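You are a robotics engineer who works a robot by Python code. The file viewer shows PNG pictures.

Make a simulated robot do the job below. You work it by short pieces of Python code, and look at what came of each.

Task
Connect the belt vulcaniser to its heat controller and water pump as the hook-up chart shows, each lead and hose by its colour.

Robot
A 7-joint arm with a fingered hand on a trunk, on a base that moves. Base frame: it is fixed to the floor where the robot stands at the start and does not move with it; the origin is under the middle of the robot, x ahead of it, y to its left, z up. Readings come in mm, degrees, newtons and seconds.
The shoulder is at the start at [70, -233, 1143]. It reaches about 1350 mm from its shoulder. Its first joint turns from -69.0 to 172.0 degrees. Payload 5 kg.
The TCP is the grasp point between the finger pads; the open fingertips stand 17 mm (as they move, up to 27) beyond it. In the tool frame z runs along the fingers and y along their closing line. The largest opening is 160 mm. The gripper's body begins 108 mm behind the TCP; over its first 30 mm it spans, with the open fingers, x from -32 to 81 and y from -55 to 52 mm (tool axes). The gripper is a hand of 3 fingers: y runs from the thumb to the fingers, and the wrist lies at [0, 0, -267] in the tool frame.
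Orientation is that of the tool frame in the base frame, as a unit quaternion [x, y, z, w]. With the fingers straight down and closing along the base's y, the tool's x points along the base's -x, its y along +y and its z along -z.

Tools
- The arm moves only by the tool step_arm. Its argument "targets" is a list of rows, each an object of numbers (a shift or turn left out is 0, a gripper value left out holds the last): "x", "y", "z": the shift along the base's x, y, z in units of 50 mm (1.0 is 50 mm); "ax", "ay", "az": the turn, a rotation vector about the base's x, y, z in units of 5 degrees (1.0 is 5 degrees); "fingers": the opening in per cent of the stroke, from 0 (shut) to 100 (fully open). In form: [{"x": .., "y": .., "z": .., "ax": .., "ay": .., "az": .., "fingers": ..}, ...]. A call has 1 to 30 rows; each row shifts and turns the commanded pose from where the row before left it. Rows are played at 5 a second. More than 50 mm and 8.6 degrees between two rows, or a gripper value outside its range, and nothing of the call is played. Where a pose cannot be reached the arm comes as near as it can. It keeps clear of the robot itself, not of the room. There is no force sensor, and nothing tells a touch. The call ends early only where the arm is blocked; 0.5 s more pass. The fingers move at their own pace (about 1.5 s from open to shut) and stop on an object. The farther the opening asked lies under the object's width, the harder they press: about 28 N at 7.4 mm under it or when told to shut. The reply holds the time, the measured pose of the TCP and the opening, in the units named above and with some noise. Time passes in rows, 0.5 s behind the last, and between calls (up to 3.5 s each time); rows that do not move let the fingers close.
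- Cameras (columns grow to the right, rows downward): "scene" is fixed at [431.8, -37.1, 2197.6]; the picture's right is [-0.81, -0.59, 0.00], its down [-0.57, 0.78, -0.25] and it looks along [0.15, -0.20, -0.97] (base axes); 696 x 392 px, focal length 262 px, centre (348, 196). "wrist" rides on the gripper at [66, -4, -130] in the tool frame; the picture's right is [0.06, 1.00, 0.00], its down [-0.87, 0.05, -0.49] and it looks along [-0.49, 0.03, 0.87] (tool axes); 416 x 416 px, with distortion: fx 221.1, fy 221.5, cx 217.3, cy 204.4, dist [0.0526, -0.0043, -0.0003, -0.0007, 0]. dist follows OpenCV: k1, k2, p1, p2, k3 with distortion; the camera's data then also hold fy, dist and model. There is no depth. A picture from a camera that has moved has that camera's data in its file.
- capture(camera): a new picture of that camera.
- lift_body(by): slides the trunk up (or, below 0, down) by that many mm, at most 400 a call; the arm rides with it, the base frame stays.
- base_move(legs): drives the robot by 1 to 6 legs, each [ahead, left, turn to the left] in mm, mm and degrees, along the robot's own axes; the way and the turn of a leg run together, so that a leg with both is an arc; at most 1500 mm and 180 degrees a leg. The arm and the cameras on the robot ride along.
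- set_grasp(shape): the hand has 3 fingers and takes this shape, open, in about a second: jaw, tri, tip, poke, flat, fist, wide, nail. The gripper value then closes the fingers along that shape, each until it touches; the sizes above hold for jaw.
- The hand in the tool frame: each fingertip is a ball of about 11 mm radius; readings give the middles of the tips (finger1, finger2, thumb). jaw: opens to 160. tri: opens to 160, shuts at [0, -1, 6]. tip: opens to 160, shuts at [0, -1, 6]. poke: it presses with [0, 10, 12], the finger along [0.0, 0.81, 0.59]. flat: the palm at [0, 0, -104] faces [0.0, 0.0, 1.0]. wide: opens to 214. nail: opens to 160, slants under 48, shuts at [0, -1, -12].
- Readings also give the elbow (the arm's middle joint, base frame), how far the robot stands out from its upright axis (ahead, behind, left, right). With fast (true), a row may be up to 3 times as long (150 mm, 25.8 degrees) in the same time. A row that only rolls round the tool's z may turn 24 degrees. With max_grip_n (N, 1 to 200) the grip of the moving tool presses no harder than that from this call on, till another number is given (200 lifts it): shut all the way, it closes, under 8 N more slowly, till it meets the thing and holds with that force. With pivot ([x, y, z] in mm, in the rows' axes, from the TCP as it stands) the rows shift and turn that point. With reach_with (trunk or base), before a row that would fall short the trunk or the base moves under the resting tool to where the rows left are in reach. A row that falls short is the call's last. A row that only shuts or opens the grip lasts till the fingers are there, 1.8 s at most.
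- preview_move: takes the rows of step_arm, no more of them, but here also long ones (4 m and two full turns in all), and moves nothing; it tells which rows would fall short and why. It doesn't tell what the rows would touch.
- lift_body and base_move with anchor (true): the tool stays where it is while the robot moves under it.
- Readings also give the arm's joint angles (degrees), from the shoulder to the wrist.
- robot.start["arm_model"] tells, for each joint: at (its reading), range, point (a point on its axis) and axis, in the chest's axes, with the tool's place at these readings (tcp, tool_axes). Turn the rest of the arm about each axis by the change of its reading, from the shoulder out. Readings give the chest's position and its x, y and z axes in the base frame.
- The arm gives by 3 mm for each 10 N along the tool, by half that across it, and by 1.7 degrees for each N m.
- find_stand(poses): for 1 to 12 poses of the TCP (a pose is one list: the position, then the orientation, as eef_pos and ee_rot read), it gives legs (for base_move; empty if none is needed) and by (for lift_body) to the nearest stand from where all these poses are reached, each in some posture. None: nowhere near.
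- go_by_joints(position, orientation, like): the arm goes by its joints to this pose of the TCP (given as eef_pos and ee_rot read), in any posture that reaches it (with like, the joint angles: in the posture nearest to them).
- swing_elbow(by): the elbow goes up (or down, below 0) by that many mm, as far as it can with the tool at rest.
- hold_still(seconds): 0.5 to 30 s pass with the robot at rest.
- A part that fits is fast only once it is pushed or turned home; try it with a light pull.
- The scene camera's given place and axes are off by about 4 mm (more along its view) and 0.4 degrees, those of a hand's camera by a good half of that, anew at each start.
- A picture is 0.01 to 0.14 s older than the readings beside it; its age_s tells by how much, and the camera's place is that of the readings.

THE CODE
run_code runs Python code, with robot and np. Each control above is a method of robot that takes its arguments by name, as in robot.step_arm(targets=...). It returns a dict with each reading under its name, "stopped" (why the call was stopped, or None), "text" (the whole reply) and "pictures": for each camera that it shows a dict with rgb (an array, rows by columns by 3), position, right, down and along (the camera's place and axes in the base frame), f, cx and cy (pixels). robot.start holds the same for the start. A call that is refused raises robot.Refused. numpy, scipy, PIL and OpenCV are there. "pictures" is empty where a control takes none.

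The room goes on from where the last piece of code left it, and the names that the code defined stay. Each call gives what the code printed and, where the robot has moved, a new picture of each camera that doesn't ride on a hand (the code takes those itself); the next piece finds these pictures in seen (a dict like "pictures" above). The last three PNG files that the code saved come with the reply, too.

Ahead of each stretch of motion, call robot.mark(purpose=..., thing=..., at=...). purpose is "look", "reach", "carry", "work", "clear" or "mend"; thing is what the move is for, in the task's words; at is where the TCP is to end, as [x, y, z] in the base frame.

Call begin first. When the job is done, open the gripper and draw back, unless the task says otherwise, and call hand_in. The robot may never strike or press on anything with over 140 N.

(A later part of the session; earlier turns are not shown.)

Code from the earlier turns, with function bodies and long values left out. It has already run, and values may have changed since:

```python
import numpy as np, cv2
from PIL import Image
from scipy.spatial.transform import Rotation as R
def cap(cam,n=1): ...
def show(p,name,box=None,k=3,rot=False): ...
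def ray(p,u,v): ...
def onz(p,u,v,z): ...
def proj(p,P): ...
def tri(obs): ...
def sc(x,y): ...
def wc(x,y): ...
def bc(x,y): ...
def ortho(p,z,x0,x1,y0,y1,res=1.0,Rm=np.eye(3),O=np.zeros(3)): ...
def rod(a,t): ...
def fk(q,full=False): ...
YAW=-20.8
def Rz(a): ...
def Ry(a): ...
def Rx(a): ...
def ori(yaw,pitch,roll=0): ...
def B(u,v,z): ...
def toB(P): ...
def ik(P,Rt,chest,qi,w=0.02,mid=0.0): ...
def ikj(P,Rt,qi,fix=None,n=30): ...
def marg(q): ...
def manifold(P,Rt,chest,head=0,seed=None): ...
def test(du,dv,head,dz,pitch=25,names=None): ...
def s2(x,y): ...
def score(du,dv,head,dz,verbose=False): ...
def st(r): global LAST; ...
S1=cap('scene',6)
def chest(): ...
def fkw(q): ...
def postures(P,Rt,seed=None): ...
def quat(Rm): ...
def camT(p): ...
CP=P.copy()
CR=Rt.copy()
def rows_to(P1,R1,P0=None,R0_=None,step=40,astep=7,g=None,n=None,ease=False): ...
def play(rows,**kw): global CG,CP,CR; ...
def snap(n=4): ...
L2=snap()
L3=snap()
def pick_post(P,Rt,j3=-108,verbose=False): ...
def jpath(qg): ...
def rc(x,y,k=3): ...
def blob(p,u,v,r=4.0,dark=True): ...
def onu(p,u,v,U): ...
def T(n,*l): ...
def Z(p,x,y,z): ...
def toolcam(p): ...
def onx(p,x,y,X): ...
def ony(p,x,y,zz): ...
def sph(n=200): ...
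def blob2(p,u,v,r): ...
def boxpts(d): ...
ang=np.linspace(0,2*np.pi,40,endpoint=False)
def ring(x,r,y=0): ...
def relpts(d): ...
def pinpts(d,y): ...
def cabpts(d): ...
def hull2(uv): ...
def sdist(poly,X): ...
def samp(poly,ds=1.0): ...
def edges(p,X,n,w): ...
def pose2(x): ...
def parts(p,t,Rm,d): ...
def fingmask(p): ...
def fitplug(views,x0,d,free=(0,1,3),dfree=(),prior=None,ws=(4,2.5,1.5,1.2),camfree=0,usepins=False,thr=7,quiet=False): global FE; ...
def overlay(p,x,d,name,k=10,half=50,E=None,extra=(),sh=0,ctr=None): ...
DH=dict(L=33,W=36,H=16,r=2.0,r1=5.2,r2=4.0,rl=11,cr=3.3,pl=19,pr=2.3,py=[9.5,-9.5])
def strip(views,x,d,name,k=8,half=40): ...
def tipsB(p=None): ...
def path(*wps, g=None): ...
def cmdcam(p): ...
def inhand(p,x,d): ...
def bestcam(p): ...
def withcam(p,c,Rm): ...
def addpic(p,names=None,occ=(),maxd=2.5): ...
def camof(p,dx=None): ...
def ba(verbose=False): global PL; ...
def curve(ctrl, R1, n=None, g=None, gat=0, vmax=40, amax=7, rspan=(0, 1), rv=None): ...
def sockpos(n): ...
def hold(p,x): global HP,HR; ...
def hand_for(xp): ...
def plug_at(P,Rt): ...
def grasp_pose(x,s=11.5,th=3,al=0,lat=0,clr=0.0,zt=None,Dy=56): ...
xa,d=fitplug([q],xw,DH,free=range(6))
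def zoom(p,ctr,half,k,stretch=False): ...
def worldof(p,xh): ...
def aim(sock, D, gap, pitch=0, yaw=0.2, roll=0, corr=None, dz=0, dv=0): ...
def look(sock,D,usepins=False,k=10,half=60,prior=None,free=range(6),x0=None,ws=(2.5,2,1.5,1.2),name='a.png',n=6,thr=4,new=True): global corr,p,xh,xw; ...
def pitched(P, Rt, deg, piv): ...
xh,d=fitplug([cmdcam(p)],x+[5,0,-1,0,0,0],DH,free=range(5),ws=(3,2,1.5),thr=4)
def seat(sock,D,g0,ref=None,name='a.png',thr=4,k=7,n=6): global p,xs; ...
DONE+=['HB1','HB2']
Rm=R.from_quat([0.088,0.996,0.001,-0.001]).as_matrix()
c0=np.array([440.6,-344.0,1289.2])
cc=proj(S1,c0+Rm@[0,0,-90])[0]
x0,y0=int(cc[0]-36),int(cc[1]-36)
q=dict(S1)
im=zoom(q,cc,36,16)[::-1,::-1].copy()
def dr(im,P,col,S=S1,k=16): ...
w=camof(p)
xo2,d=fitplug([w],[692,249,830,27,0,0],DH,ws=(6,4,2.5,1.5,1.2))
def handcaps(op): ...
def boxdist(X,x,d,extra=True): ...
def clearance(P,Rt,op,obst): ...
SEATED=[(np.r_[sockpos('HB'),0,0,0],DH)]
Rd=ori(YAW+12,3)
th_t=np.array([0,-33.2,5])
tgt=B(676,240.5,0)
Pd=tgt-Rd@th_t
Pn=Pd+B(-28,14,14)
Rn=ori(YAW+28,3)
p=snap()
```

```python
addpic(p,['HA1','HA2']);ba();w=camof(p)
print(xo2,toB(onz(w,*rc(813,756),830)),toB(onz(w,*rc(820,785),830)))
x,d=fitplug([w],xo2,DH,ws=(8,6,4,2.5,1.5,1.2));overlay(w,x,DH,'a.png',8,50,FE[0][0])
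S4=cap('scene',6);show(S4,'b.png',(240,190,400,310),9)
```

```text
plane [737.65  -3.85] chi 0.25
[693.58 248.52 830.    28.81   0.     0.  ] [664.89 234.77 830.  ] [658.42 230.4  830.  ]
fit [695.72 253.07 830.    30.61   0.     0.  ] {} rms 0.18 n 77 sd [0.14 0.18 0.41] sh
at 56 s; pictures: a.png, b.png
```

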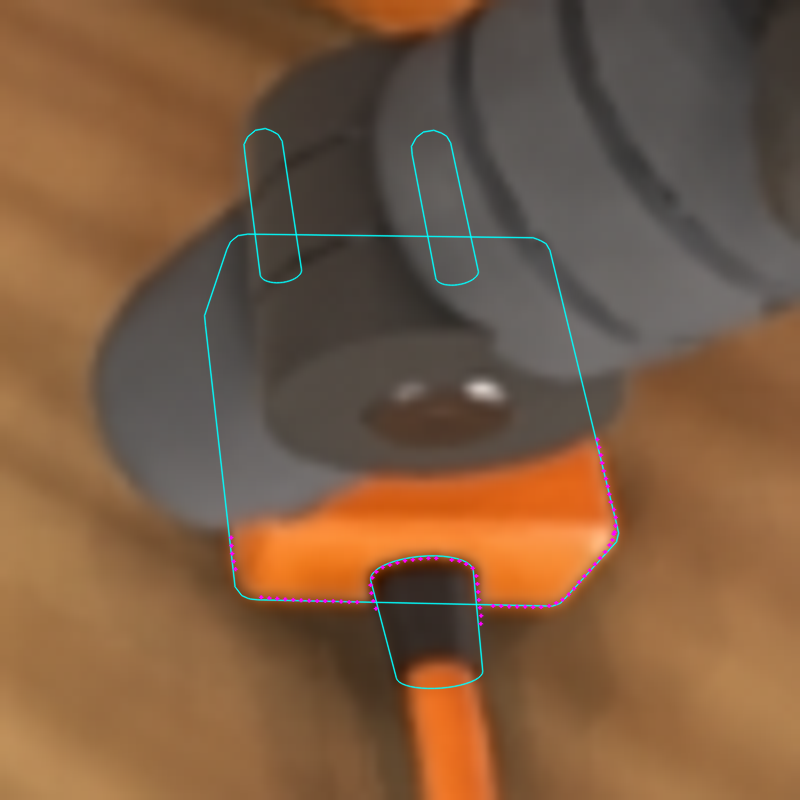

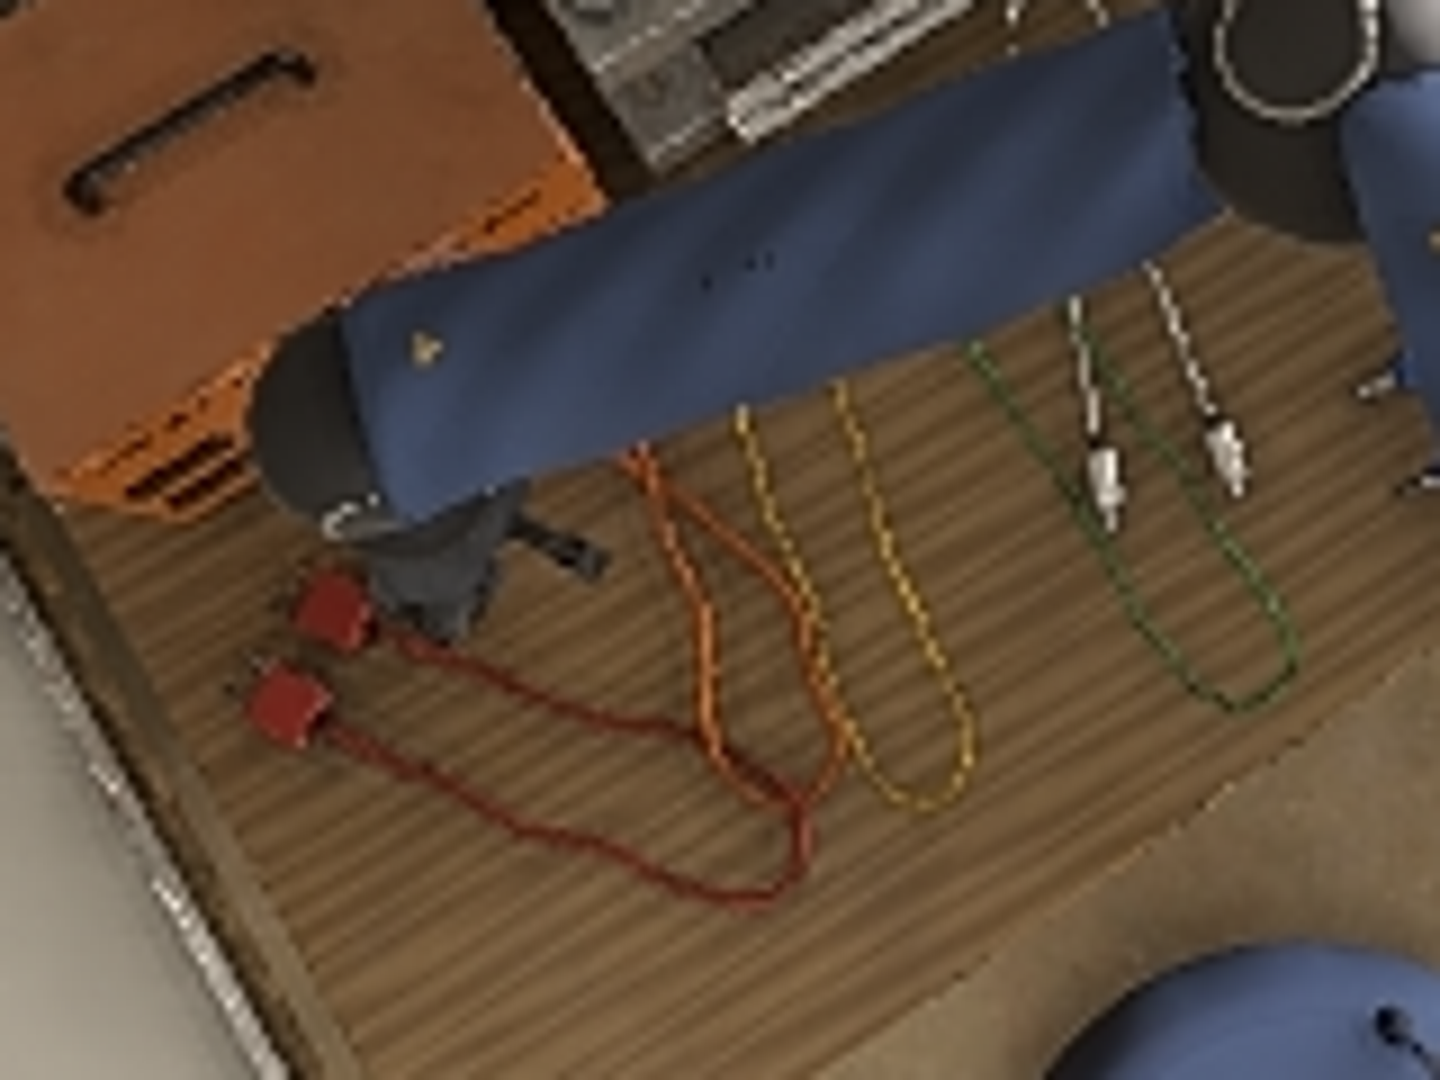

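```python
xo2=x
Rd=ori(YAW+0,3);Pd=B(673,206.3,0)-Rd@np.array([0,-41.6,5]);Pd[2]=839.3
print(toB(Pd),[clearance(Pd+B(0,v_,h),Rd,60,SEATED+[(xo2,DH)]) for v_,h in ((14,28),(6,22),(0,14),(0,0))])
Pe=Pd+B(-5,29,0)
robot.mark(purpose='work',thing='orange lead, push its free plug clear of the seated one',at=Pe.tolist())
r=play(path((Pd+B(-6,20,28),Rd,4,37.5),(Pd+B(0,6,22),Rd,1),(Pd+B(0,0,14),Rd,1),(Pd,Rd,2),(Pe,Rd,4)))
p=snap();addpic(p,['HA1','HA2']);ba();w=camof(p);show(p,'w1.png',rot=True)
```

```text
[672.74 247.9  839.3 ] [[12.3, 11.5], [5.7, 7.4], [2.1, 5.3], [2.4, 2.5]]
t 58.4 stopped None B [666.36 277.3  839.  ] w 60.4 q [73.2, 16.6, -102.0, 73.5, -68.0, -13.6, 67.2] elbB [ 502.  -95. 1358.]
   err B [-1.38  0.4  -0.3 ] rot [ 0.27  0.25 -0.06] chest [-80.5, 185.9, 1522.8]
   cam in tool(meas) [  67.93   -4.5  -129.13]  (cmd) [  68.76   -4.62 -129.18]
plane [737.79  -3.92] chi 0.26
at 58 s; pictures: scene, w1.png
```

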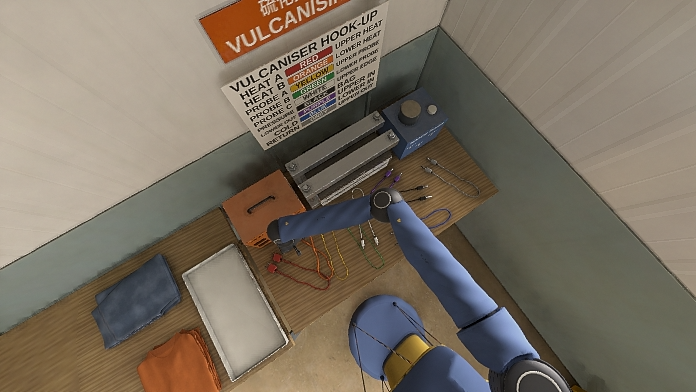

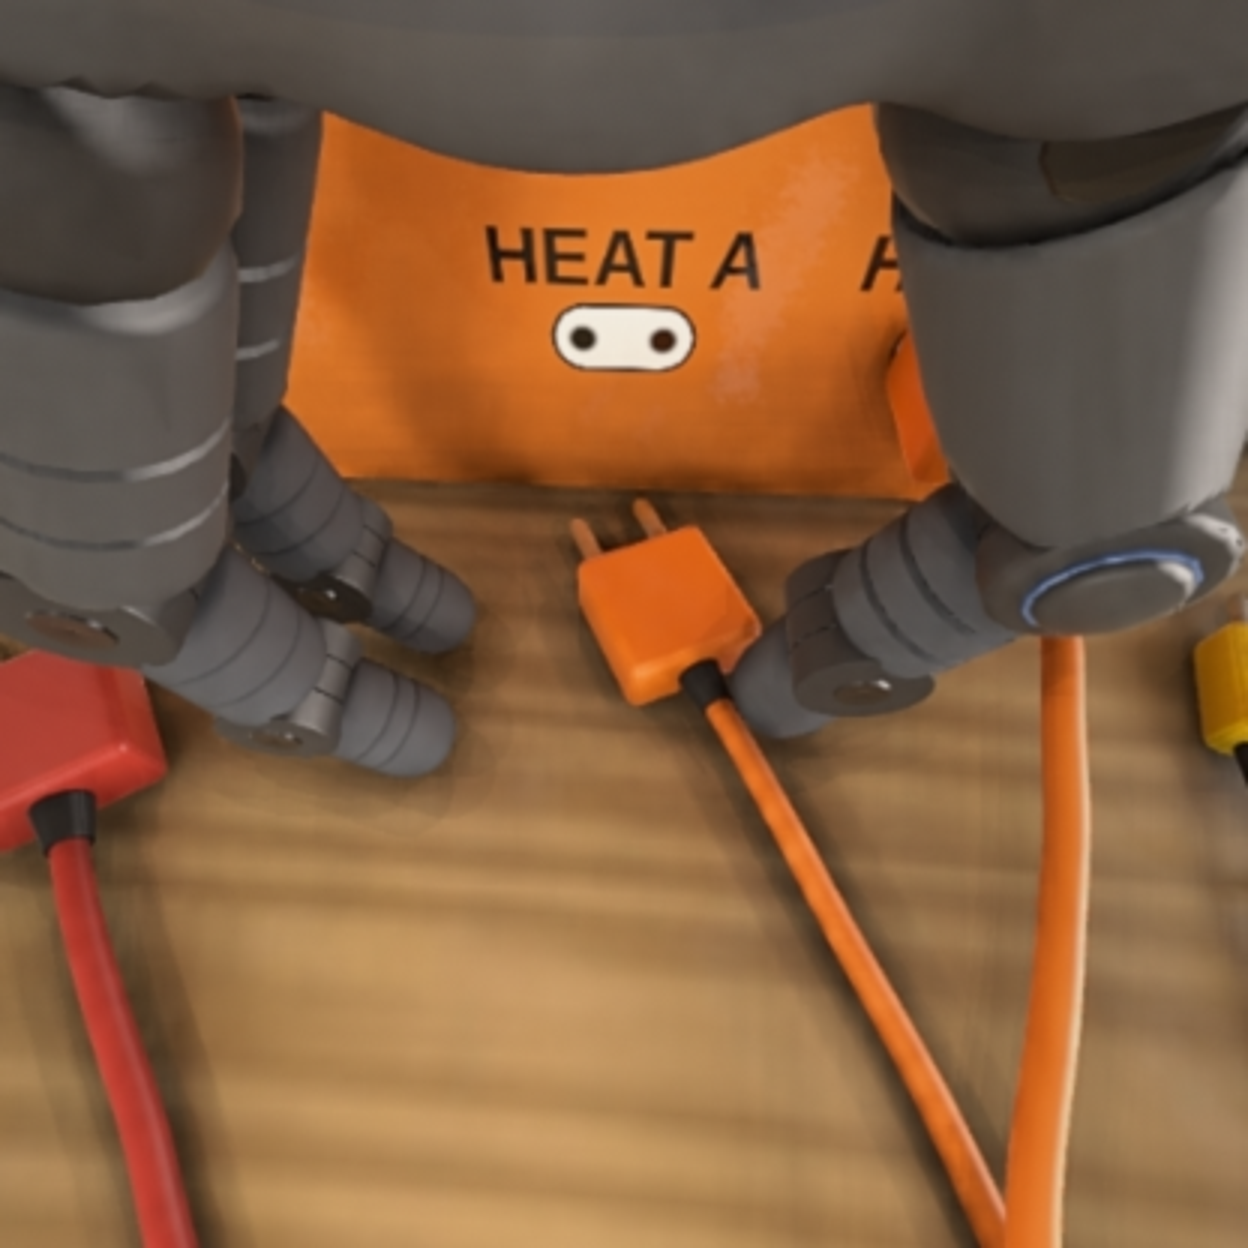

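```python
a=toB(onz(w,*rc(700,672),830));print(a)
x,d=fitplug([w],[a[0]+35*np.cos(.49),a[1]+35*np.sin(.49),830,28,0,0],DH,ws=(6,4,2.5,1.5,1.2));overlay(w,x,DH,'a.png',8,50,FE[0][0]);xo2=x
def panelclear(P,Rt,op,top=1048,U=737.3):
    m=[]
    for a,b,rr in handcaps(op):
        X=toB(P+(a+np.linspace(0,1,6)[:,None]*(b-a))@Rt.T);k=X[:,2]<top+rr*.5
        if k.any(): m.append(U-(X[k,0]+rr).max())
    pts=[]
    for z in (-108,-122,-138):
        for cx_,cy_,rr in ((-12,-35,20),(-22,42,10),(12,-35,20),(22,42,10)): pts.append(np.c_[cx_+rr*np.cos(ang),cy_+rr*np.sin(ang),np.full(40,z)])
    for z in (-150,-167,-200): pts.append(np.c_[35*np.cos(ang),35*np.sin(ang),np.full(40,z)])
    X=toB(P+np.vstack(pts)@Rt.T);k=X[:,2]<top
    return round(float(min(m)),1),round(float(U-X[k,0].max()),1) if k.any() else 99
for al in (9.5,5,0):
    for s_ in (11,15,19):
        Pg,Rg=grasp_pose(xo2,s=s_,al=al);print(al,s_,toB(Pg),[clearance(Pg+[0,0,h],Rg,37,SEATED) for h in (0,15,30)],panelclear(Pg,Rg,37))
```

```text
[670.61 251.77 830.  ]
fit [702.37 267.62 830.    25.86   0.     0.  ] {} rms 0.18 n 155 sd [0.07 0.08 0.22] sh 
9.5 11 [683.39 257.04 838.81] [[-9.6], [-4.4], [0.9]] (5.9, 9.0)
9.5 15 [679.79 255.3  838.81] [[-11.2], [-6.0], [-0.5]] (9.5, 12.6)
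9.5 19 [676.19 253.55 838.81] [[-12.6], [-7.6], [-1.5]] (13.1, 16.2)
5 11 [681.08 256.58 838.7 ] [[-12.2], [-6.6], [-1.0]] (12.0, 13.1)
5 15 [677.48 254.83 838.7 ] [[-13.1], [-7.7], [-1.7]] (15.6, 16.7)
5 19 [673.89 253.09 838.7 ] [[-10.0], [-6.5], [-1.0]] (19.2, 20.3)
0 11 [678.6  256.1  838.58] [[-10.8], [-6.9], [-1.3]] (19.0, 17.8)
0 15 [675.   254.36 838.58] [[-7.3], [-4.6], [-0.1]] (22.6, 21.4)
0 19 [671.4  252.61 838.58] [[-3.7], [-1.6], [2.1]] (26.2, 25.0)
at 58 s; pictures: a.png
```

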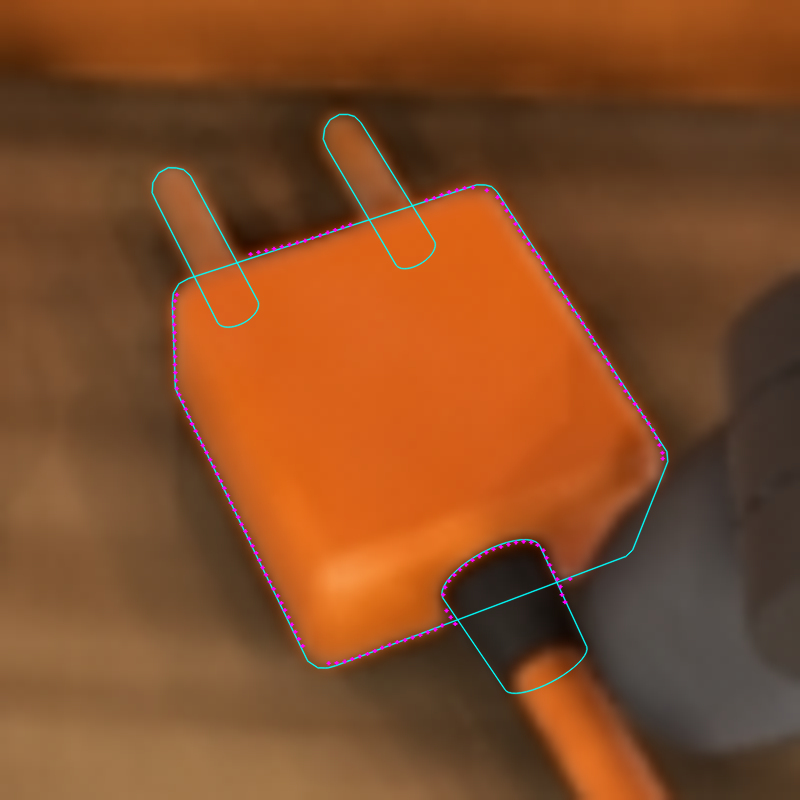

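```python
r=play(rows_to(CP+B(-1,30,0),CR,n=4))
p=snap();addpic(p,['HA1','HA2']);ba();w=camof(p);show(p,'w1.png',rot=True)
for y0 in (20,10,0):
    x,d=fitplug([w],[669+35*np.cos(np.radians(y0)),281+35*np.sin(np.radians(y0)),830,y0,0,0],DH,ws=(6,4,2.5,1.5,1.2))
```

```text
t 59.7 stopped None B [664.55 308.81 840.6 ] w 60.4 q [73.3, 13.5, -102.4, 70.8, -68.0, -12.9, 67.7] elbB [ 499.  -63. 1356.]
   err B [-2.19  1.91  1.3 ] rot [0.31 0.03 0.05] chest [-79.5, 186.9, 1523.7]
   cam in tool(meas) [  66.2    -5.73 -129.84]  (cmd) [  68.26   -4.58 -131.25]
plane [737.73  -3.86] chi 0.27
fit [700.54 301.73 830.    29.01   0.     0.  ] {} rms 0.18 n 161 sd [0.07 0.08 0.22] sh 
fit [700.54 301.73 830.    29.03   0.     0.  ] {} rms 0.19 n 161 sd [0.07 0.08 0.22] sh 
fit [702.89 277.98 830.    -9.86   0.     0.  ] {} rms 0.24 n 31 sd [0.23 0.29 0.57] sh
at 60 s; pictures: scene, w1.png
```

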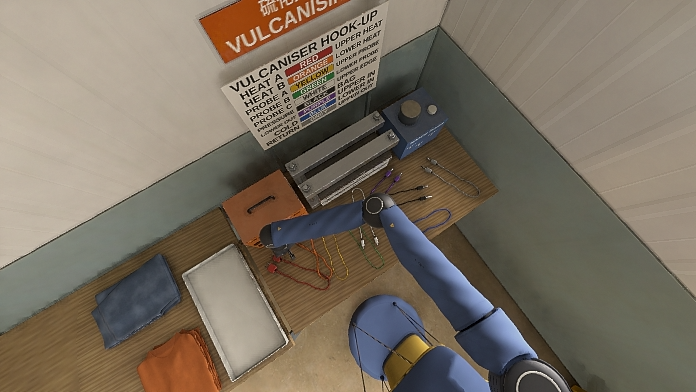

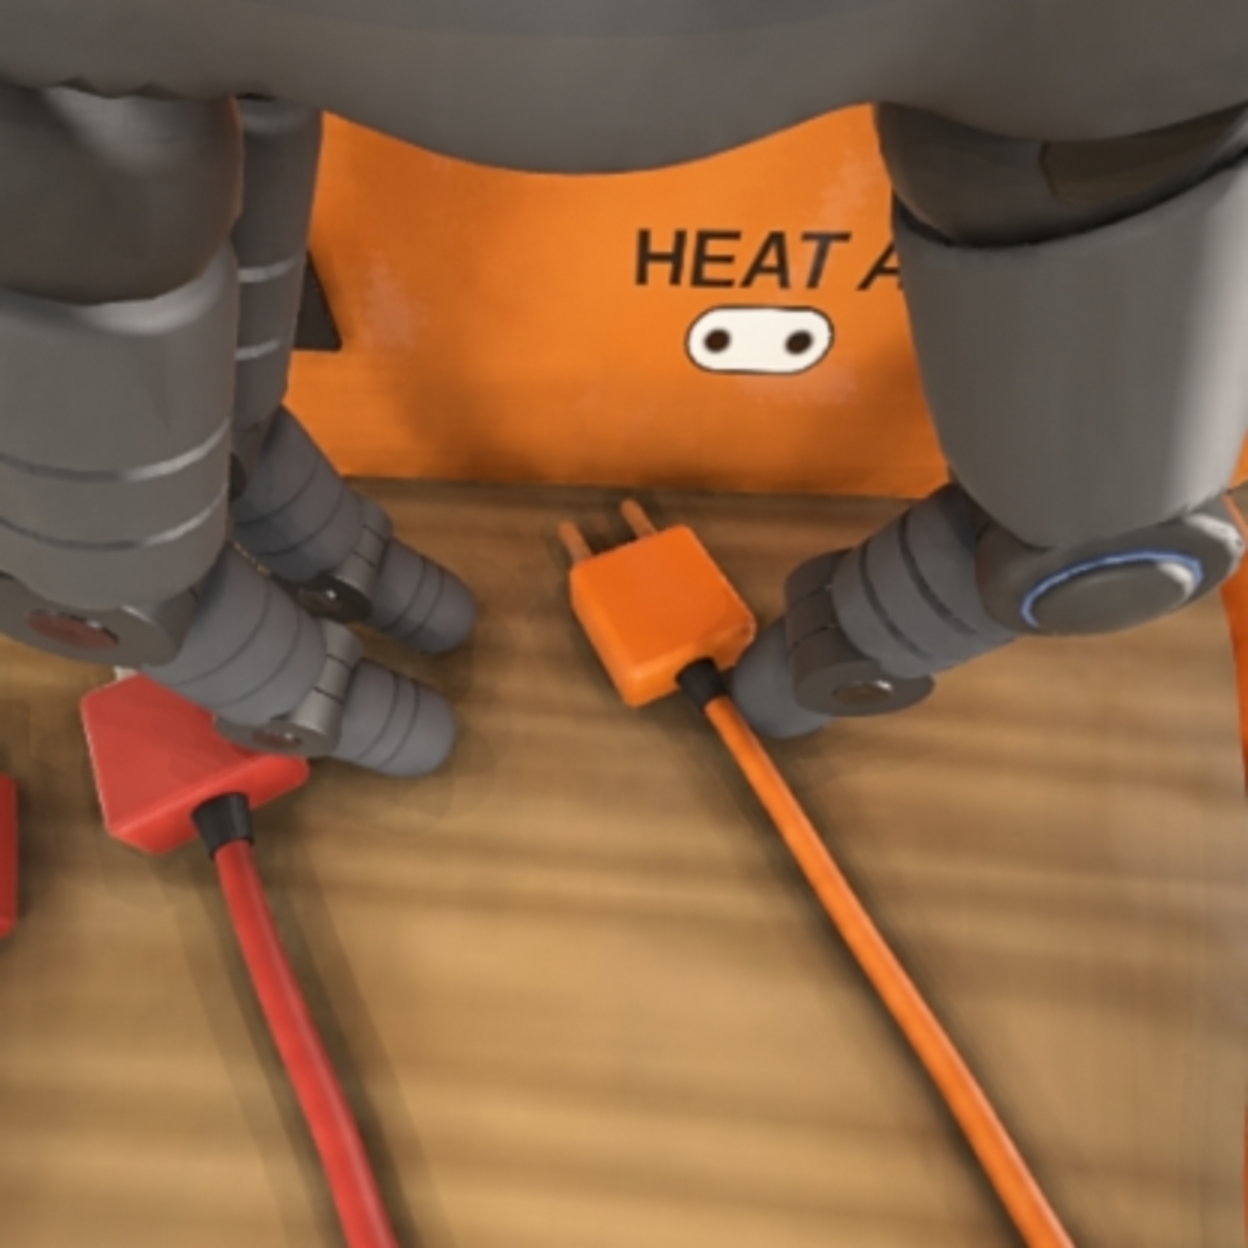

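```python
xo2,d=fitplug([w],[700.5,301.7,830,29,0,0],DH)
SEATED_RED=[]
S=sockpos('LH')
for al,s_ in ((9,16),(7,15),(5,14)):
  for th in (2,3,4,5):
    Pg,Rg=grasp_pose(xo2,s=s_,al=al,th=th)
    Ps,Rs=grasp_pose([S[0],S[1],S[2],0,0,0],s=s_,al=al,th=th,zt=S[2]-9)
    print(al,s_,th,clearance(Pg,Rg,40,SEATED),panelclear(Pg,Rg,40),'seated',panelclear(Ps,Rs,28,top=1028,U=S[0]))
xr2,d=fitplug([w],[666,396,830,22,0,0],DH,ws=(8,6,4,2.5,1.5));
Pg,Rg=grasp_pose(xo2,s=16,al=9,th=4);print(clearance(Pg,Rg,40,[(xr2,DH),(xo2,DH)]))
print('bag top',onu(L3,*rc(600,336),738),onu(L2,*rc(600,345),738))
```

```text
fit [700.54 301.73 830.    29.01   0.     0.  ] {} rms 0.18 n 161 sd [0.07 0.08 0.22] sh 
9 16 2 [18.5] (8.0, 12.0) seated (3.1, -6.7)
9 16 3 [18.3] (9.0, 13.7) seated (4.3, -4.7)
9 16 4 [18.0] (10.0, 15.5) seated (4.8, -2.7)
9 16 5 [17.8] (11.0, 17.3) seated (4.8, -0.6)
7 15 2 [17.6] (9.8, 12.8) seated (3.9, -5.5)
7 15 3 [17.3] (10.8, 14.6) seated (3.9, -3.5)
7 15 4 [17.1] (11.8, 16.4) seated (3.9, -1.5)
7 15 5 [16.9] (12.8, 18.1) seated (3.9, 0.5)
5 14 2 [16.7] (11.6, 13.7) seated (3.0, -4.3)
5 14 3 [16.5] (12.6, 15.5) seated (3.0, -2.3)
5 14 4 [16.2] (13.6, 17.3) seated (3.0, -0.3)
5 14 5 [16.0] (14.6, 19.0) seated (3.0, 1.8)
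fit [660.41 403.39 830.    34.3    0.     0.  ] {} rms 0.25 n 157 sd [0.06 0.08 0.19] sh 
[31.9, 3.6]
bag top [ 738.    -15.44 1019.53] [ 738.   -244.38 1021.54]
at 60 s; pictures: none, as the robot has not moved
```

```python
def simrows(rows):
    P,Rt=CP.copy(),CR.copy();out=[]
    for w_ in rows:
        P=P+50*np.array([w_.get('x',0),w_.get('y',0),w_.get('z',0)]);Rt=R.from_rotvec(5*np.array([w_.get('ax',0),w_.get('ay',0),w_.get('az',0)]),degrees=True).as_matrix()@Rt;out.append((P,Rt))
    return out
Pg,Rg=grasp_pose(xo2,s=15.5,al=8,th=4,clr=-0.8)
rw=curve([CP+B(0,-16,4),Pg+B(-3,-6,4),Pg],Rg,n=6,amax=8)
for (P_,R_) in simrows(rw): print(toB(P_),clearance(P_,R_,50,[(xo2,DH),(xr2,DH)]+SEATED),panelclear(P_,R_,55))
print(toB(Pg))
```

```text
[666.84 303.72 840.05] [-3.4, 11.1, 33.6] (47.2, 41.9)
[667.43 298.86 841.  ] [-4.1, 16.5, 26.7] (44.6, 37.7)
[668.91 293.25 841.72] [-0.2, 25.0, 19.7] (35.2, 32.4)
[671.61 288.09 841.7 ] [5.7, 28.3, 14.1] (24.9, 26.1)
[675.46 285.89 840.1 ] [7.0, 29.3, 13.2] (14.9, 19.5)
[677.39 287.69 838.29] [8.1, 27.4, 15.5] (9.1, 15.9)
[677.39 287.69 838.29]
at 60 s; pictures: none, as the robot has not moved
```

```python
rw=curve([CP+B(-1,-20,4),Pg+B(-3,-5,4),Pg],Rg,n=6,amax=8.3,rspan=(0.12,1),g=26,gat=3)
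print([clearance(P_,R_,60 if i<4 else 44,[(xo2,DH)]) for i,(P_,R_) in enumerate(simrows(rw))])
robot.mark(purpose='reach',thing='orange lead, plug for LOWER HEAT',at=Pg.tolist())
r=play(rw+[{}]);print(r['fingertips'])
def precheck(x0,D,ws=(5,4,2.5,1.5,1.2),free=(0,1,2,3),name='a.png'):
    global p,xa
    p=snap();q=cmdcam(p);xa,d=fitplug([q],x0,D,free=free,ws=ws);inhand(p,xa,D);overlay(q,xa,D,name,7,60,FE[0][0])
precheck(xo2,DH)
```

```text
[[1.4], [1.6], [3.5], [7.6], [4.4], [4.1], [5.5]]
t 61.7 stopped None B [677.   288.72 839.9 ] w 41.4 q [77.0, 15.3, -109.5, 73.2, -61.3, -8.2, 32.0] elbB [ 509.  -82. 1389.]
   err B [-0.39  1.04  1.61] rot [0.2  0.09 0.14] chest [-79.5, 184.5, 1525.0]
[[15.6, 29.0, 6.2], [-14.9, 31.6, 6.5], [0.9, -32.6, 5.0]]
   cam in tool(meas) [  67.31   -3.54 -129.1 ]  (cmd) [  66.98   -3.14 -130.62]
fit [701.32 302.28 829.62  30.37   0.     0.  ] {} rms 0.19 n 175 sd [0.12 0.11 0.23 0.19] sh 
   tips in plug frame [[-46.4, 26.5, 1.1], [-16.5, 32.6, 2.9], [-24.8, -33.0, 3.9]]
at 62 s; pictures: scene, a.png
```

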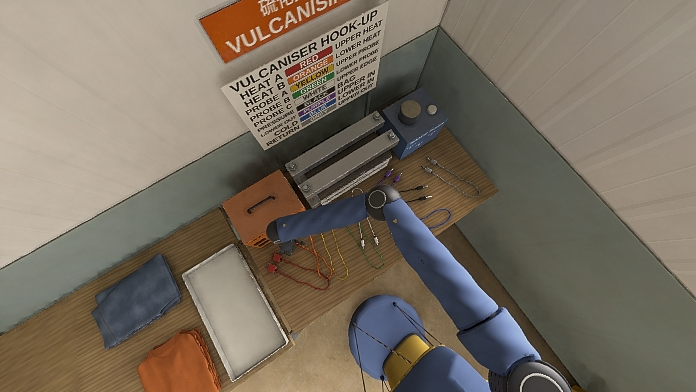

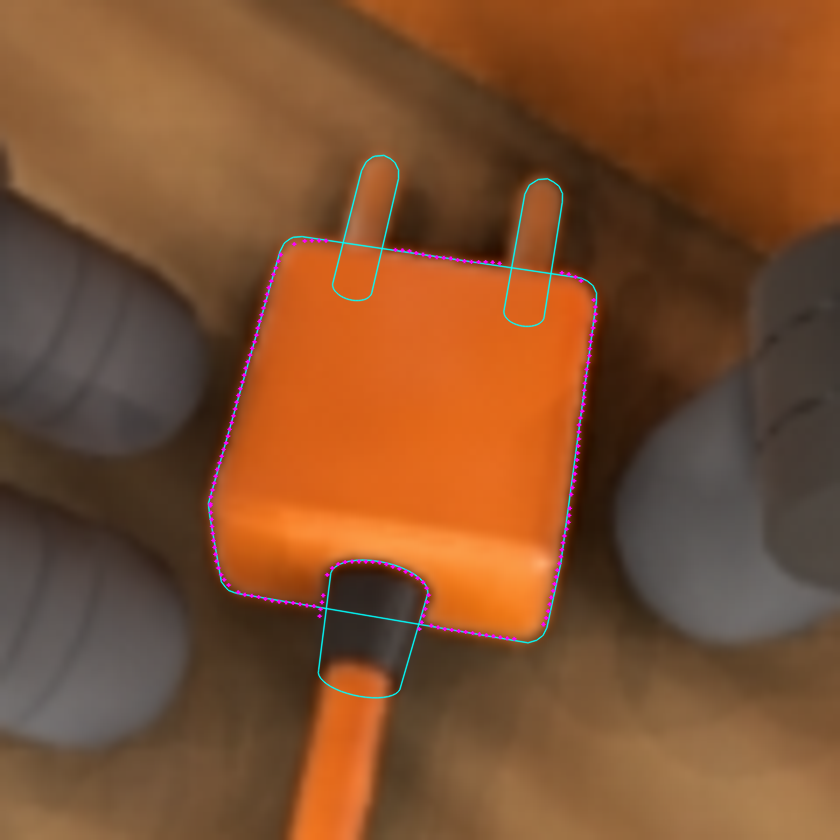

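```python
Pn=CP+B(1.3,0.8,0.3);Rn=Rz(1.2)@CR
r=play(rows_to(Pn,Rn,n=1)+[dict(fingers=0),{},{},{},{},{}],max_grip_n=15);print(r['fingertips'])
precheck(xa,DH,ws=(3,2.5,1.5,1.2),free=range(6));hold(p,xa)
```

```text
t 63.9 stopped None B [677.28 288.83 838.9 ] w 24.8 q [77.1, 15.1, -109.7, 72.8, -61.2, -7.9, 30.9] elbB [ 509.  -80. 1388.]
   err B [-1.41  0.34  0.31] rot [ 0.21  0.24 -0.02] chest [-79.3, 184.8, 1525.0]
[[15.8, 15.8, 5.7], [-14.5, 25.2, 6.2], [-0.1, -24.9, 3.5]]
   cam in tool(meas) [  65.65   -4.42 -130.05]  (cmd) [  66.39   -3.93 -130.47]
fit [701.75 303.24 830.12  30.38   1.56  -0.75] {} rms 0.27 n 88 sd [0.26 0.27 0.39 0.4  0.78 1.16] sh 
   tips in plug frame [[-44.7, 12.4, 2.9], [-15.9, 25.8, 3.8], [-23.5, -25.8, 5.5]]
at 64 s; pictures: scene, a.png
```

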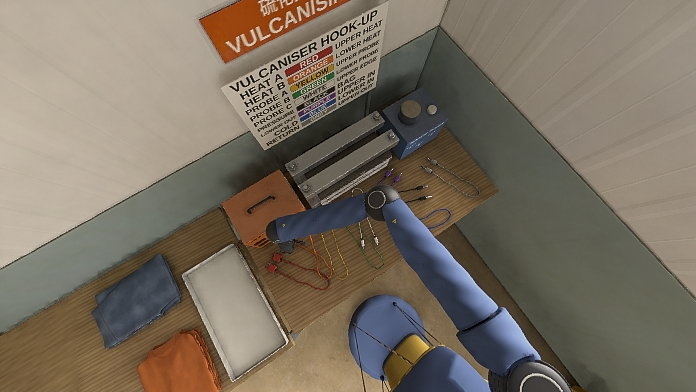

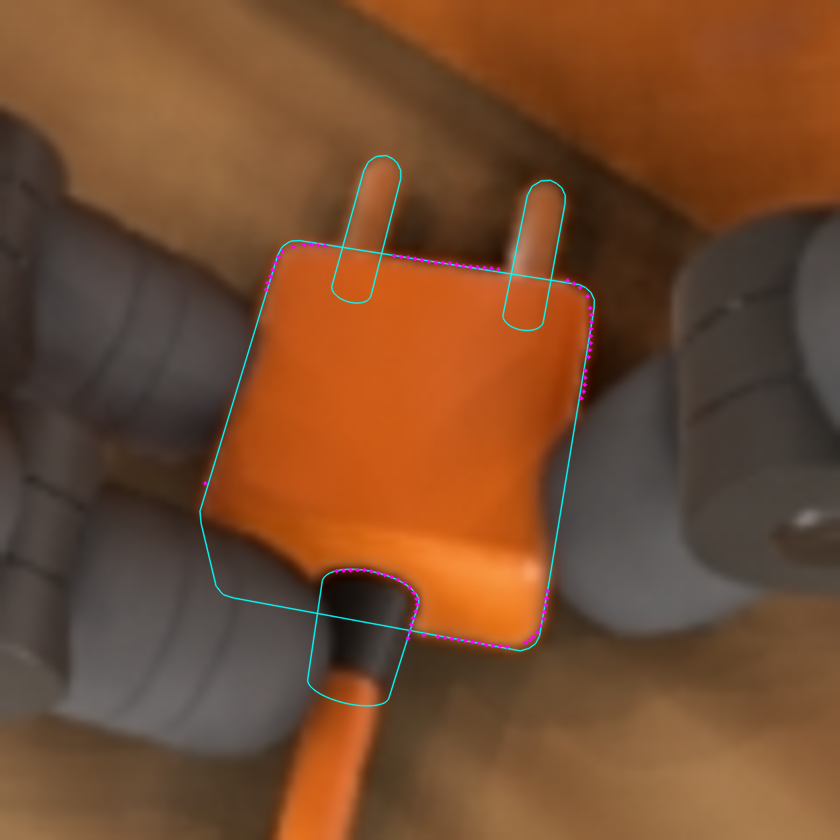

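```python
Pt,Rt=aim('LH',DH,6,pitch=0.5)
robot.mark(purpose='carry',thing='orange lead, plug to LOWER HEAT',at=(Pt+B(25,0,0)).tolist())
up=CP+B(-4,0,16)
rw=rows_to(up,CR,n=3);play_pre=rw
CPs,CRs=CP.copy(),CR.copy();CP=up
rw2=curve([up+B(-15,0,85),B(650,170,960),Pt+B(-50,0,15),Pt],Rt,vmax=28,rspan=(0,0.7));CP=CPs
for (P_,R_) in simrows(rw+rw2): print(toB(P_),clearance(P_,R_,28,SEATED),panelclear(P_,R_,28),plug_at(P_,R_)[:3])
print(robot.preview_move(targets=rw+rw2)['text'])
```

```text
[677.36 288.49 843.93] [23.5] (11.8, 15.5) [700.42 303.24 835.45]
[676.02 288.49 849.26] [26.7] (13.1, 16.8) [699.09 303.24 840.78]
[674.69 288.49 854.59] [28.6] (14.4, 18.1) [697.75 303.24 846.12]
[672.67 287.67 865.76] [31.7] (17.6, 20.6) [696.1  301.83 857.27]
[669.92 283.8  880.09] [33.9] (21.9, 24.1) [693.81 297.16 871.57]
[666.6  274.73 895.6 ] [36.0] (27.1, 28.3) [691.01 287.08 887.05]
[663.1  259.55 909.61] [33.4] (32.9, 32.9) [688.05 270.74 901.01]
[659.79 239.36 920.33] [35.8] (38.8, 37.4) [685.27 249.23 911.68]
[656.88 215.85 927.44] [41.6] (44.5, 41.8) [682.86 224.29 918.75]
[654.52 190.45 931.35] [49.9] (49.8, 45.6) [680.93 197.36 922.6 ]
[652.8  164.18 932.57] [50.0] (54.7, 49.0) [679.55 169.51 923.76]
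[651.83 137.86 931.6 ] [52.7] (58.8, 51.7) [678.83 141.59 922.73]
[651.78 112.19 928.85] [59.7] (62.0, 53.4) [678.93 114.34 919.92]
[652.83  87.81 924.71] [72.7] (61.9, 53.3) [680.02  89.09 915.74]
[655.25  65.38 919.51] [85.1] (59.5, 50.9) [682.45  66.67 910.55]
[659.44  45.68 913.6 ] [95.7] (55.3, 46.7) [686.63  46.96 904.63]
[665.96  29.77 907.35] [104.9] (48.8, 40.1) [693.16  31.05 898.39]
[675.32  19.61 901.5 ] [110.4] (39.4, 30.8) [702.52  20.89 892.53]
[685.47  16.79 897.54] [110.7] (29.3, 20.6) [712.67  18.07 888.57]
every row is in reach
fingertips at the last pose, as now bent (base frame): [[636.0, -208.0, 891.0], [667.0, -206.0, 893.0], [641.0, -252.0, 894.0]]
at 64 s; pictures: scene
```

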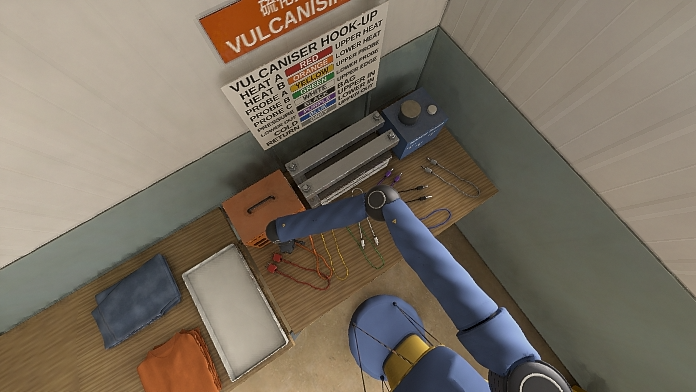

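```python
def carry(ctrl,Rt,lift=(-3,0,15),**kw):
    global CP
    up=CP+B(*lift);rw=rows_to(up,CR,n=3);s_=CP.copy();CP=up
    try: rw2=curve(ctrl,Rt,**kw)
    finally: CP=s_
    return rw+rw2
Pt,Rt=aim('LH',DH,8,pitch=0.5)
rw=carry([up+B(-15,0,85),B(650,170,960),Pt+B(-45,0,15),Pt],Rt,vmax=28,rspan=(0,0.7))
r=play(rw);print(r['fingertips'])
look('LH',DH,k=8,ws=(4,3,2,1.5,1.2))
```

```text
t 68.2 stopped None B [683.08  16.44 897.9 ] w 24.7 q [79.5, 40.6, -105.9, 89.3, -65.1, -10.0, 50.7] elbB [ 459. -319. 1432.]
   err B [-0.39 -0.35  0.36] rot [ 0.16  0.33 -0.08] chest [-79.9, 182.4, 1523.8]
[[15.8, 15.8, 5.7], [-14.5, 25.2, 6.2], [1.0, -24.2, 4.0]]
   cam in tool(meas) [  65.87   -3.13 -130.09]  (cmd) [  65.6    -3.76 -130.81]
fit [711.31  18.03 887.54  -0.44   1.34  -2.11] {} rms 0.18 n 98 sd [0.32 0.11 0.39 0.3  0.81 0.79] sh 
   tips in plug frame [[-45.4, 11.8, 5.1], [-16.8, 25.5, 6.1], [-24.9, -25.7, 5.5]]
   moved in hand [ 0.64 -0.04 -1.03 -0.64  0.84 -2.11]
plane [737.63  -3.41] chi 0.27
   holes seen ['UH1', 'UH2', 'LH1', 'LH2'] [ 0.17 -0.12 -0.17 -0.01 -0.05 -0.01]
   world plug [711.61  17.79 887.57  -0.52   1.05  -2.03] tip-sock [-6.96 -0.68 -0.94] face-sock [-25.95  -0.51  -1.28]
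at 68 s; pictures: scene, a.png
```

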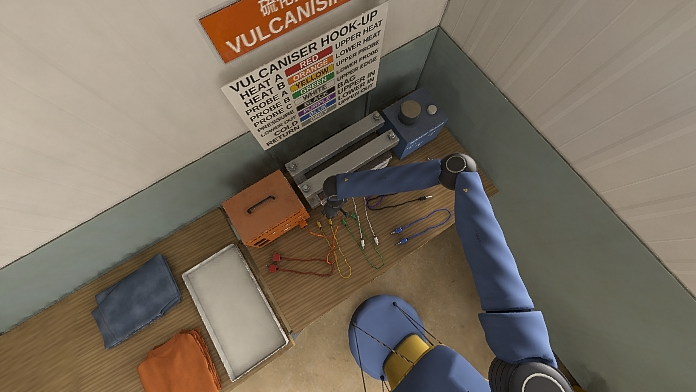

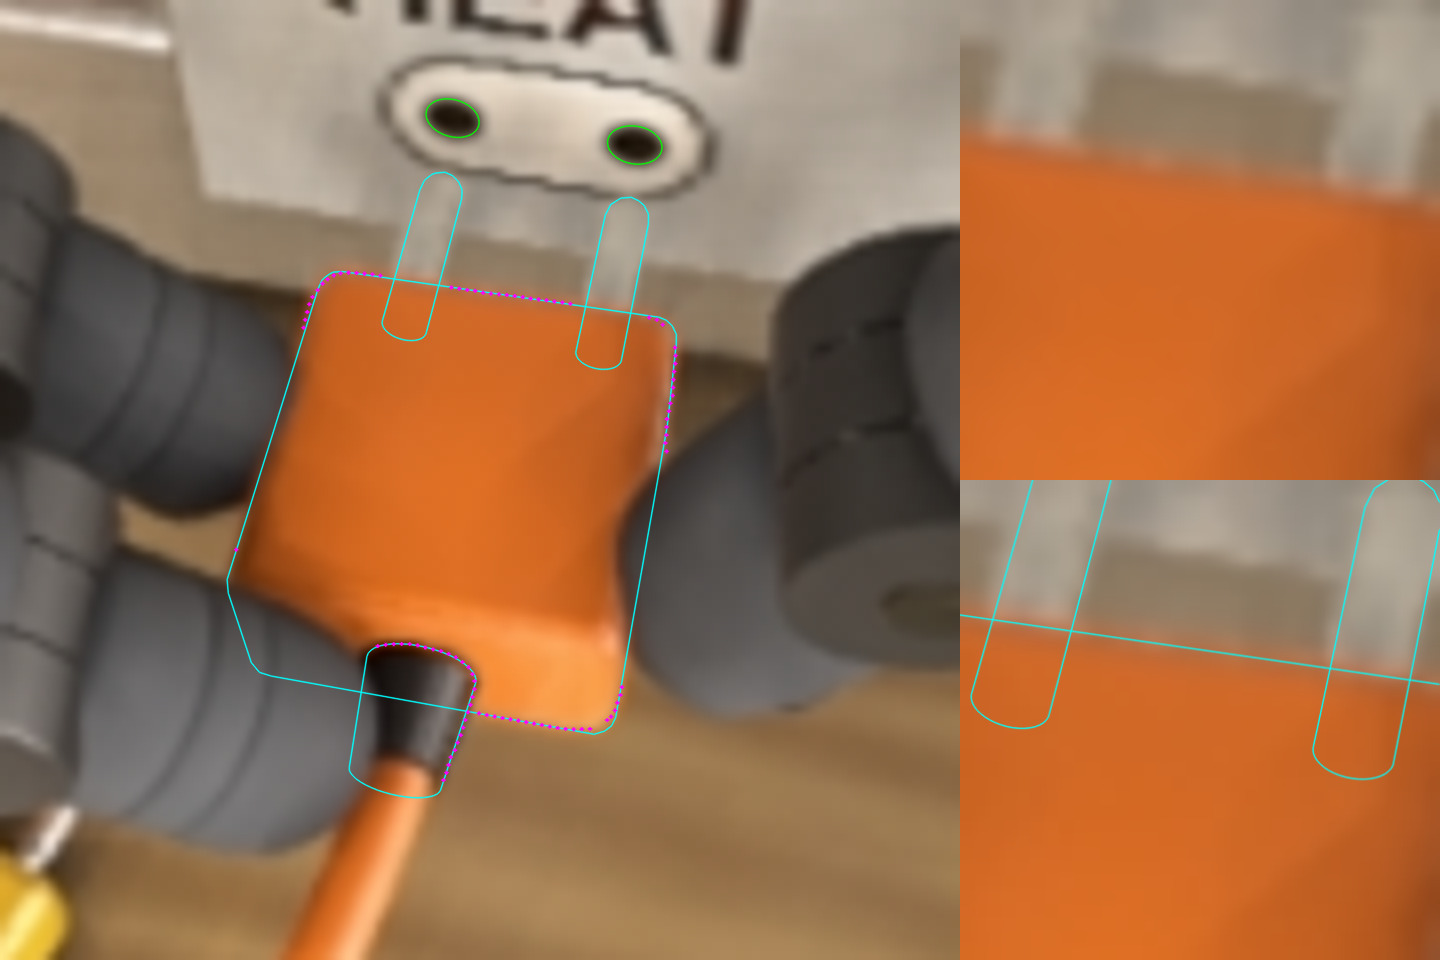

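```python
def enter(sock,D,depth,pitch=0.5,roll=0,dz=-0.3,dv=0,yaw=0.2,g=None,pre=2.5):
    hold(p,xh)
    P1,R1=aim(sock,D,pre,pitch=pitch,roll=roll,corr=corr,dz=dz,dv=dv,yaw=yaw);P2,R2=aim(sock,D,-depth,pitch=pitch,roll=roll,corr=corr,dz=dz,dv=dv,yaw=yaw)
    n1=max(2,int(np.ceil(np.linalg.norm(P1-CP)/3)),int(np.ceil(np.degrees(R.from_matrix(R1@CR.T).magnitude())/3)))
    r=play(path((P1,R1,n1),(P2,R2,int(np.ceil((depth+pre)/2.4)))));print(r['fingertips'])
robot.mark(purpose='work',thing='orange lead, plug into LOWER HEAT',at=(CP+B(26,0,0)).tolist())
enter('LH',DH,7,pitch=0.8,roll=-1)
seat('LH',DH,13)
```

```text
t 69.9 stopped None B [695.77  16.55 899.2 ] w 24.7 q [79.4, 40.5, -105.5, 87.4, -64.3, -8.6, 48.4] elbB [ 462. -316. 1430.]
   err B [-1.77 -0.16  0.71] rot [-0.05 -0.09 -0.14] chest [-81.4, 182.4, 1524.5]
[[15.8, 15.8, 5.7], [-14.5, 25.2, 6.2], [1.0, -24.2, 4.0]]
   cam in tool(meas) [  67.24   -4.15 -129.29]  (cmd) [  69.18   -3.71 -129.98]
plane [737.59  -3.31] chi 0.27
   holes ['UH1', 'UH2'] face gap (1 dof) 14.52
fit [723.49  18.56 888.61   0.33   1.83   0.  ] {} rms 0.29 n 103 sd [0.27 0.12 0.32 0.28 0.82] sh 
   face-sock [-14.07   0.26  -0.25] [0.33 1.83 0.  ]
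   tips in plug [[-45.2, 11.7, 6.0], [-16.5, 25.3, 6.3], [-24.9, -25.8, 6.7]]
at 70 s; pictures: scene, a.png
```

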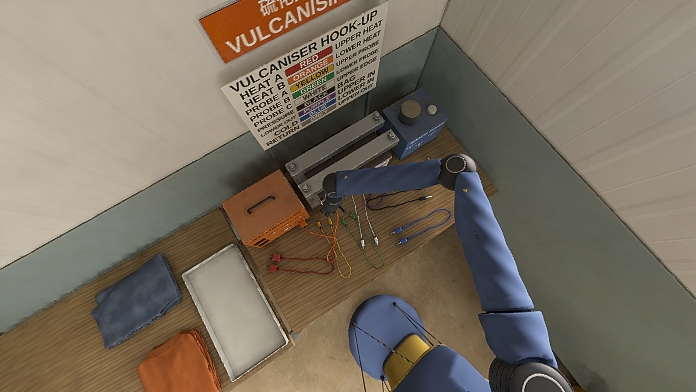

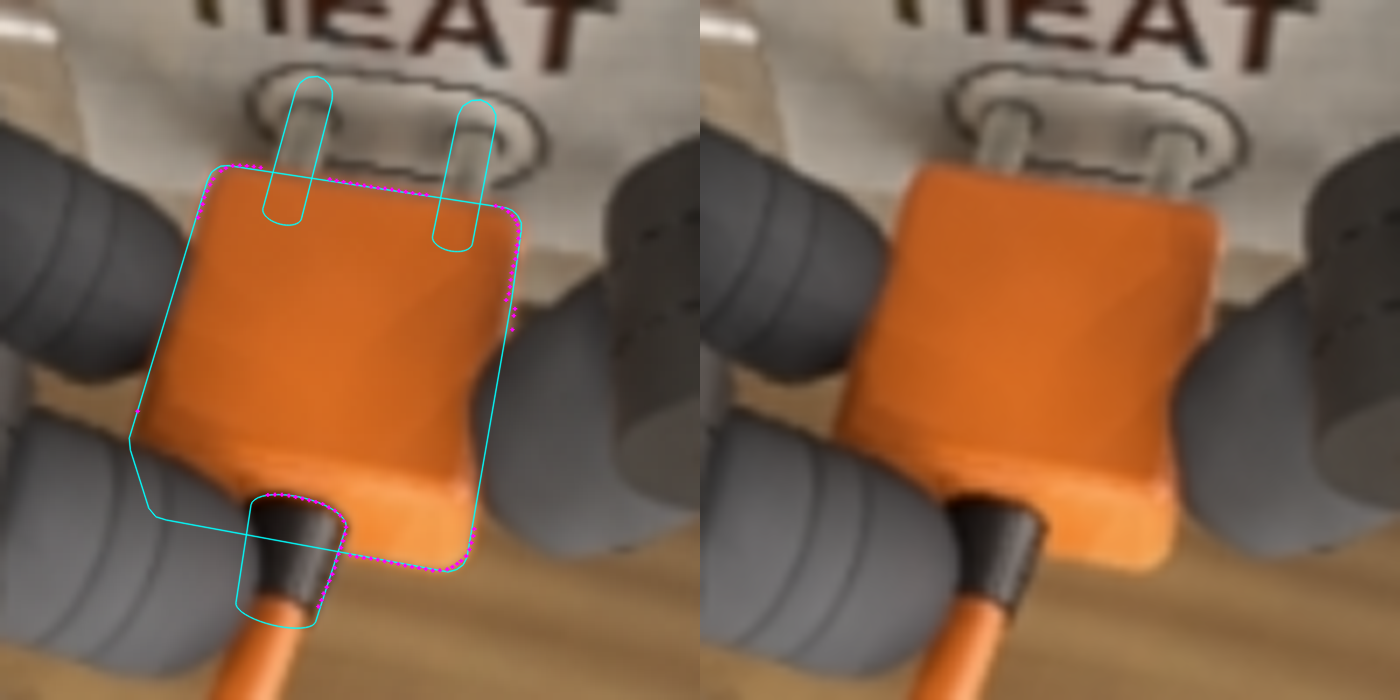

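```python
r=play(rows_to(CP+B(20.5,0,0),CR,n=7)+[{}],max_grip_n=24);print(r['fingertips'])
seat('LH',DH,0.5)
```

```text
t 71.6 stopped None B [710.01  17.36 900.7 ] w 24.6 q [79.3, 39.4, -105.2, 84.2, -64.7, -6.8, 46.5] elbB [ 464. -306. 1431.]
   err B [-8.03  0.65  2.21] rot [-0.12  0.6  -0.01] chest [-82.5, 185.1, 1524.6]
[[15.8, 15.8, 5.7], [-14.5, 25.2, 6.2], [1.0, -24.2, 4.0]]
   cam in tool(meas) [  66.31   -4.62 -128.49]  (cmd) [  72.67   -2.61 -131.72]
plane [737.82  -4.28] chi 0.3
   holes ['UH1', 'UH2'] face gap (1 dof) 0.75
fit [736.98  18.63 888.81   0.74   1.08   0.  ] {} rms 0.24 n 98 sd [0.23 0.13 0.29 0.28 0.8 ] sh 
   face-sock [-0.55  0.41 -0.1 ] [0.74 1.08 0.  ]
   tips in plug [[-44.5, 12.7, 6.9], [-15.8, 26.2, 7.2], [-24.4, -24.9, 7.7]]
at 72 s; pictures: scene, a.png
```

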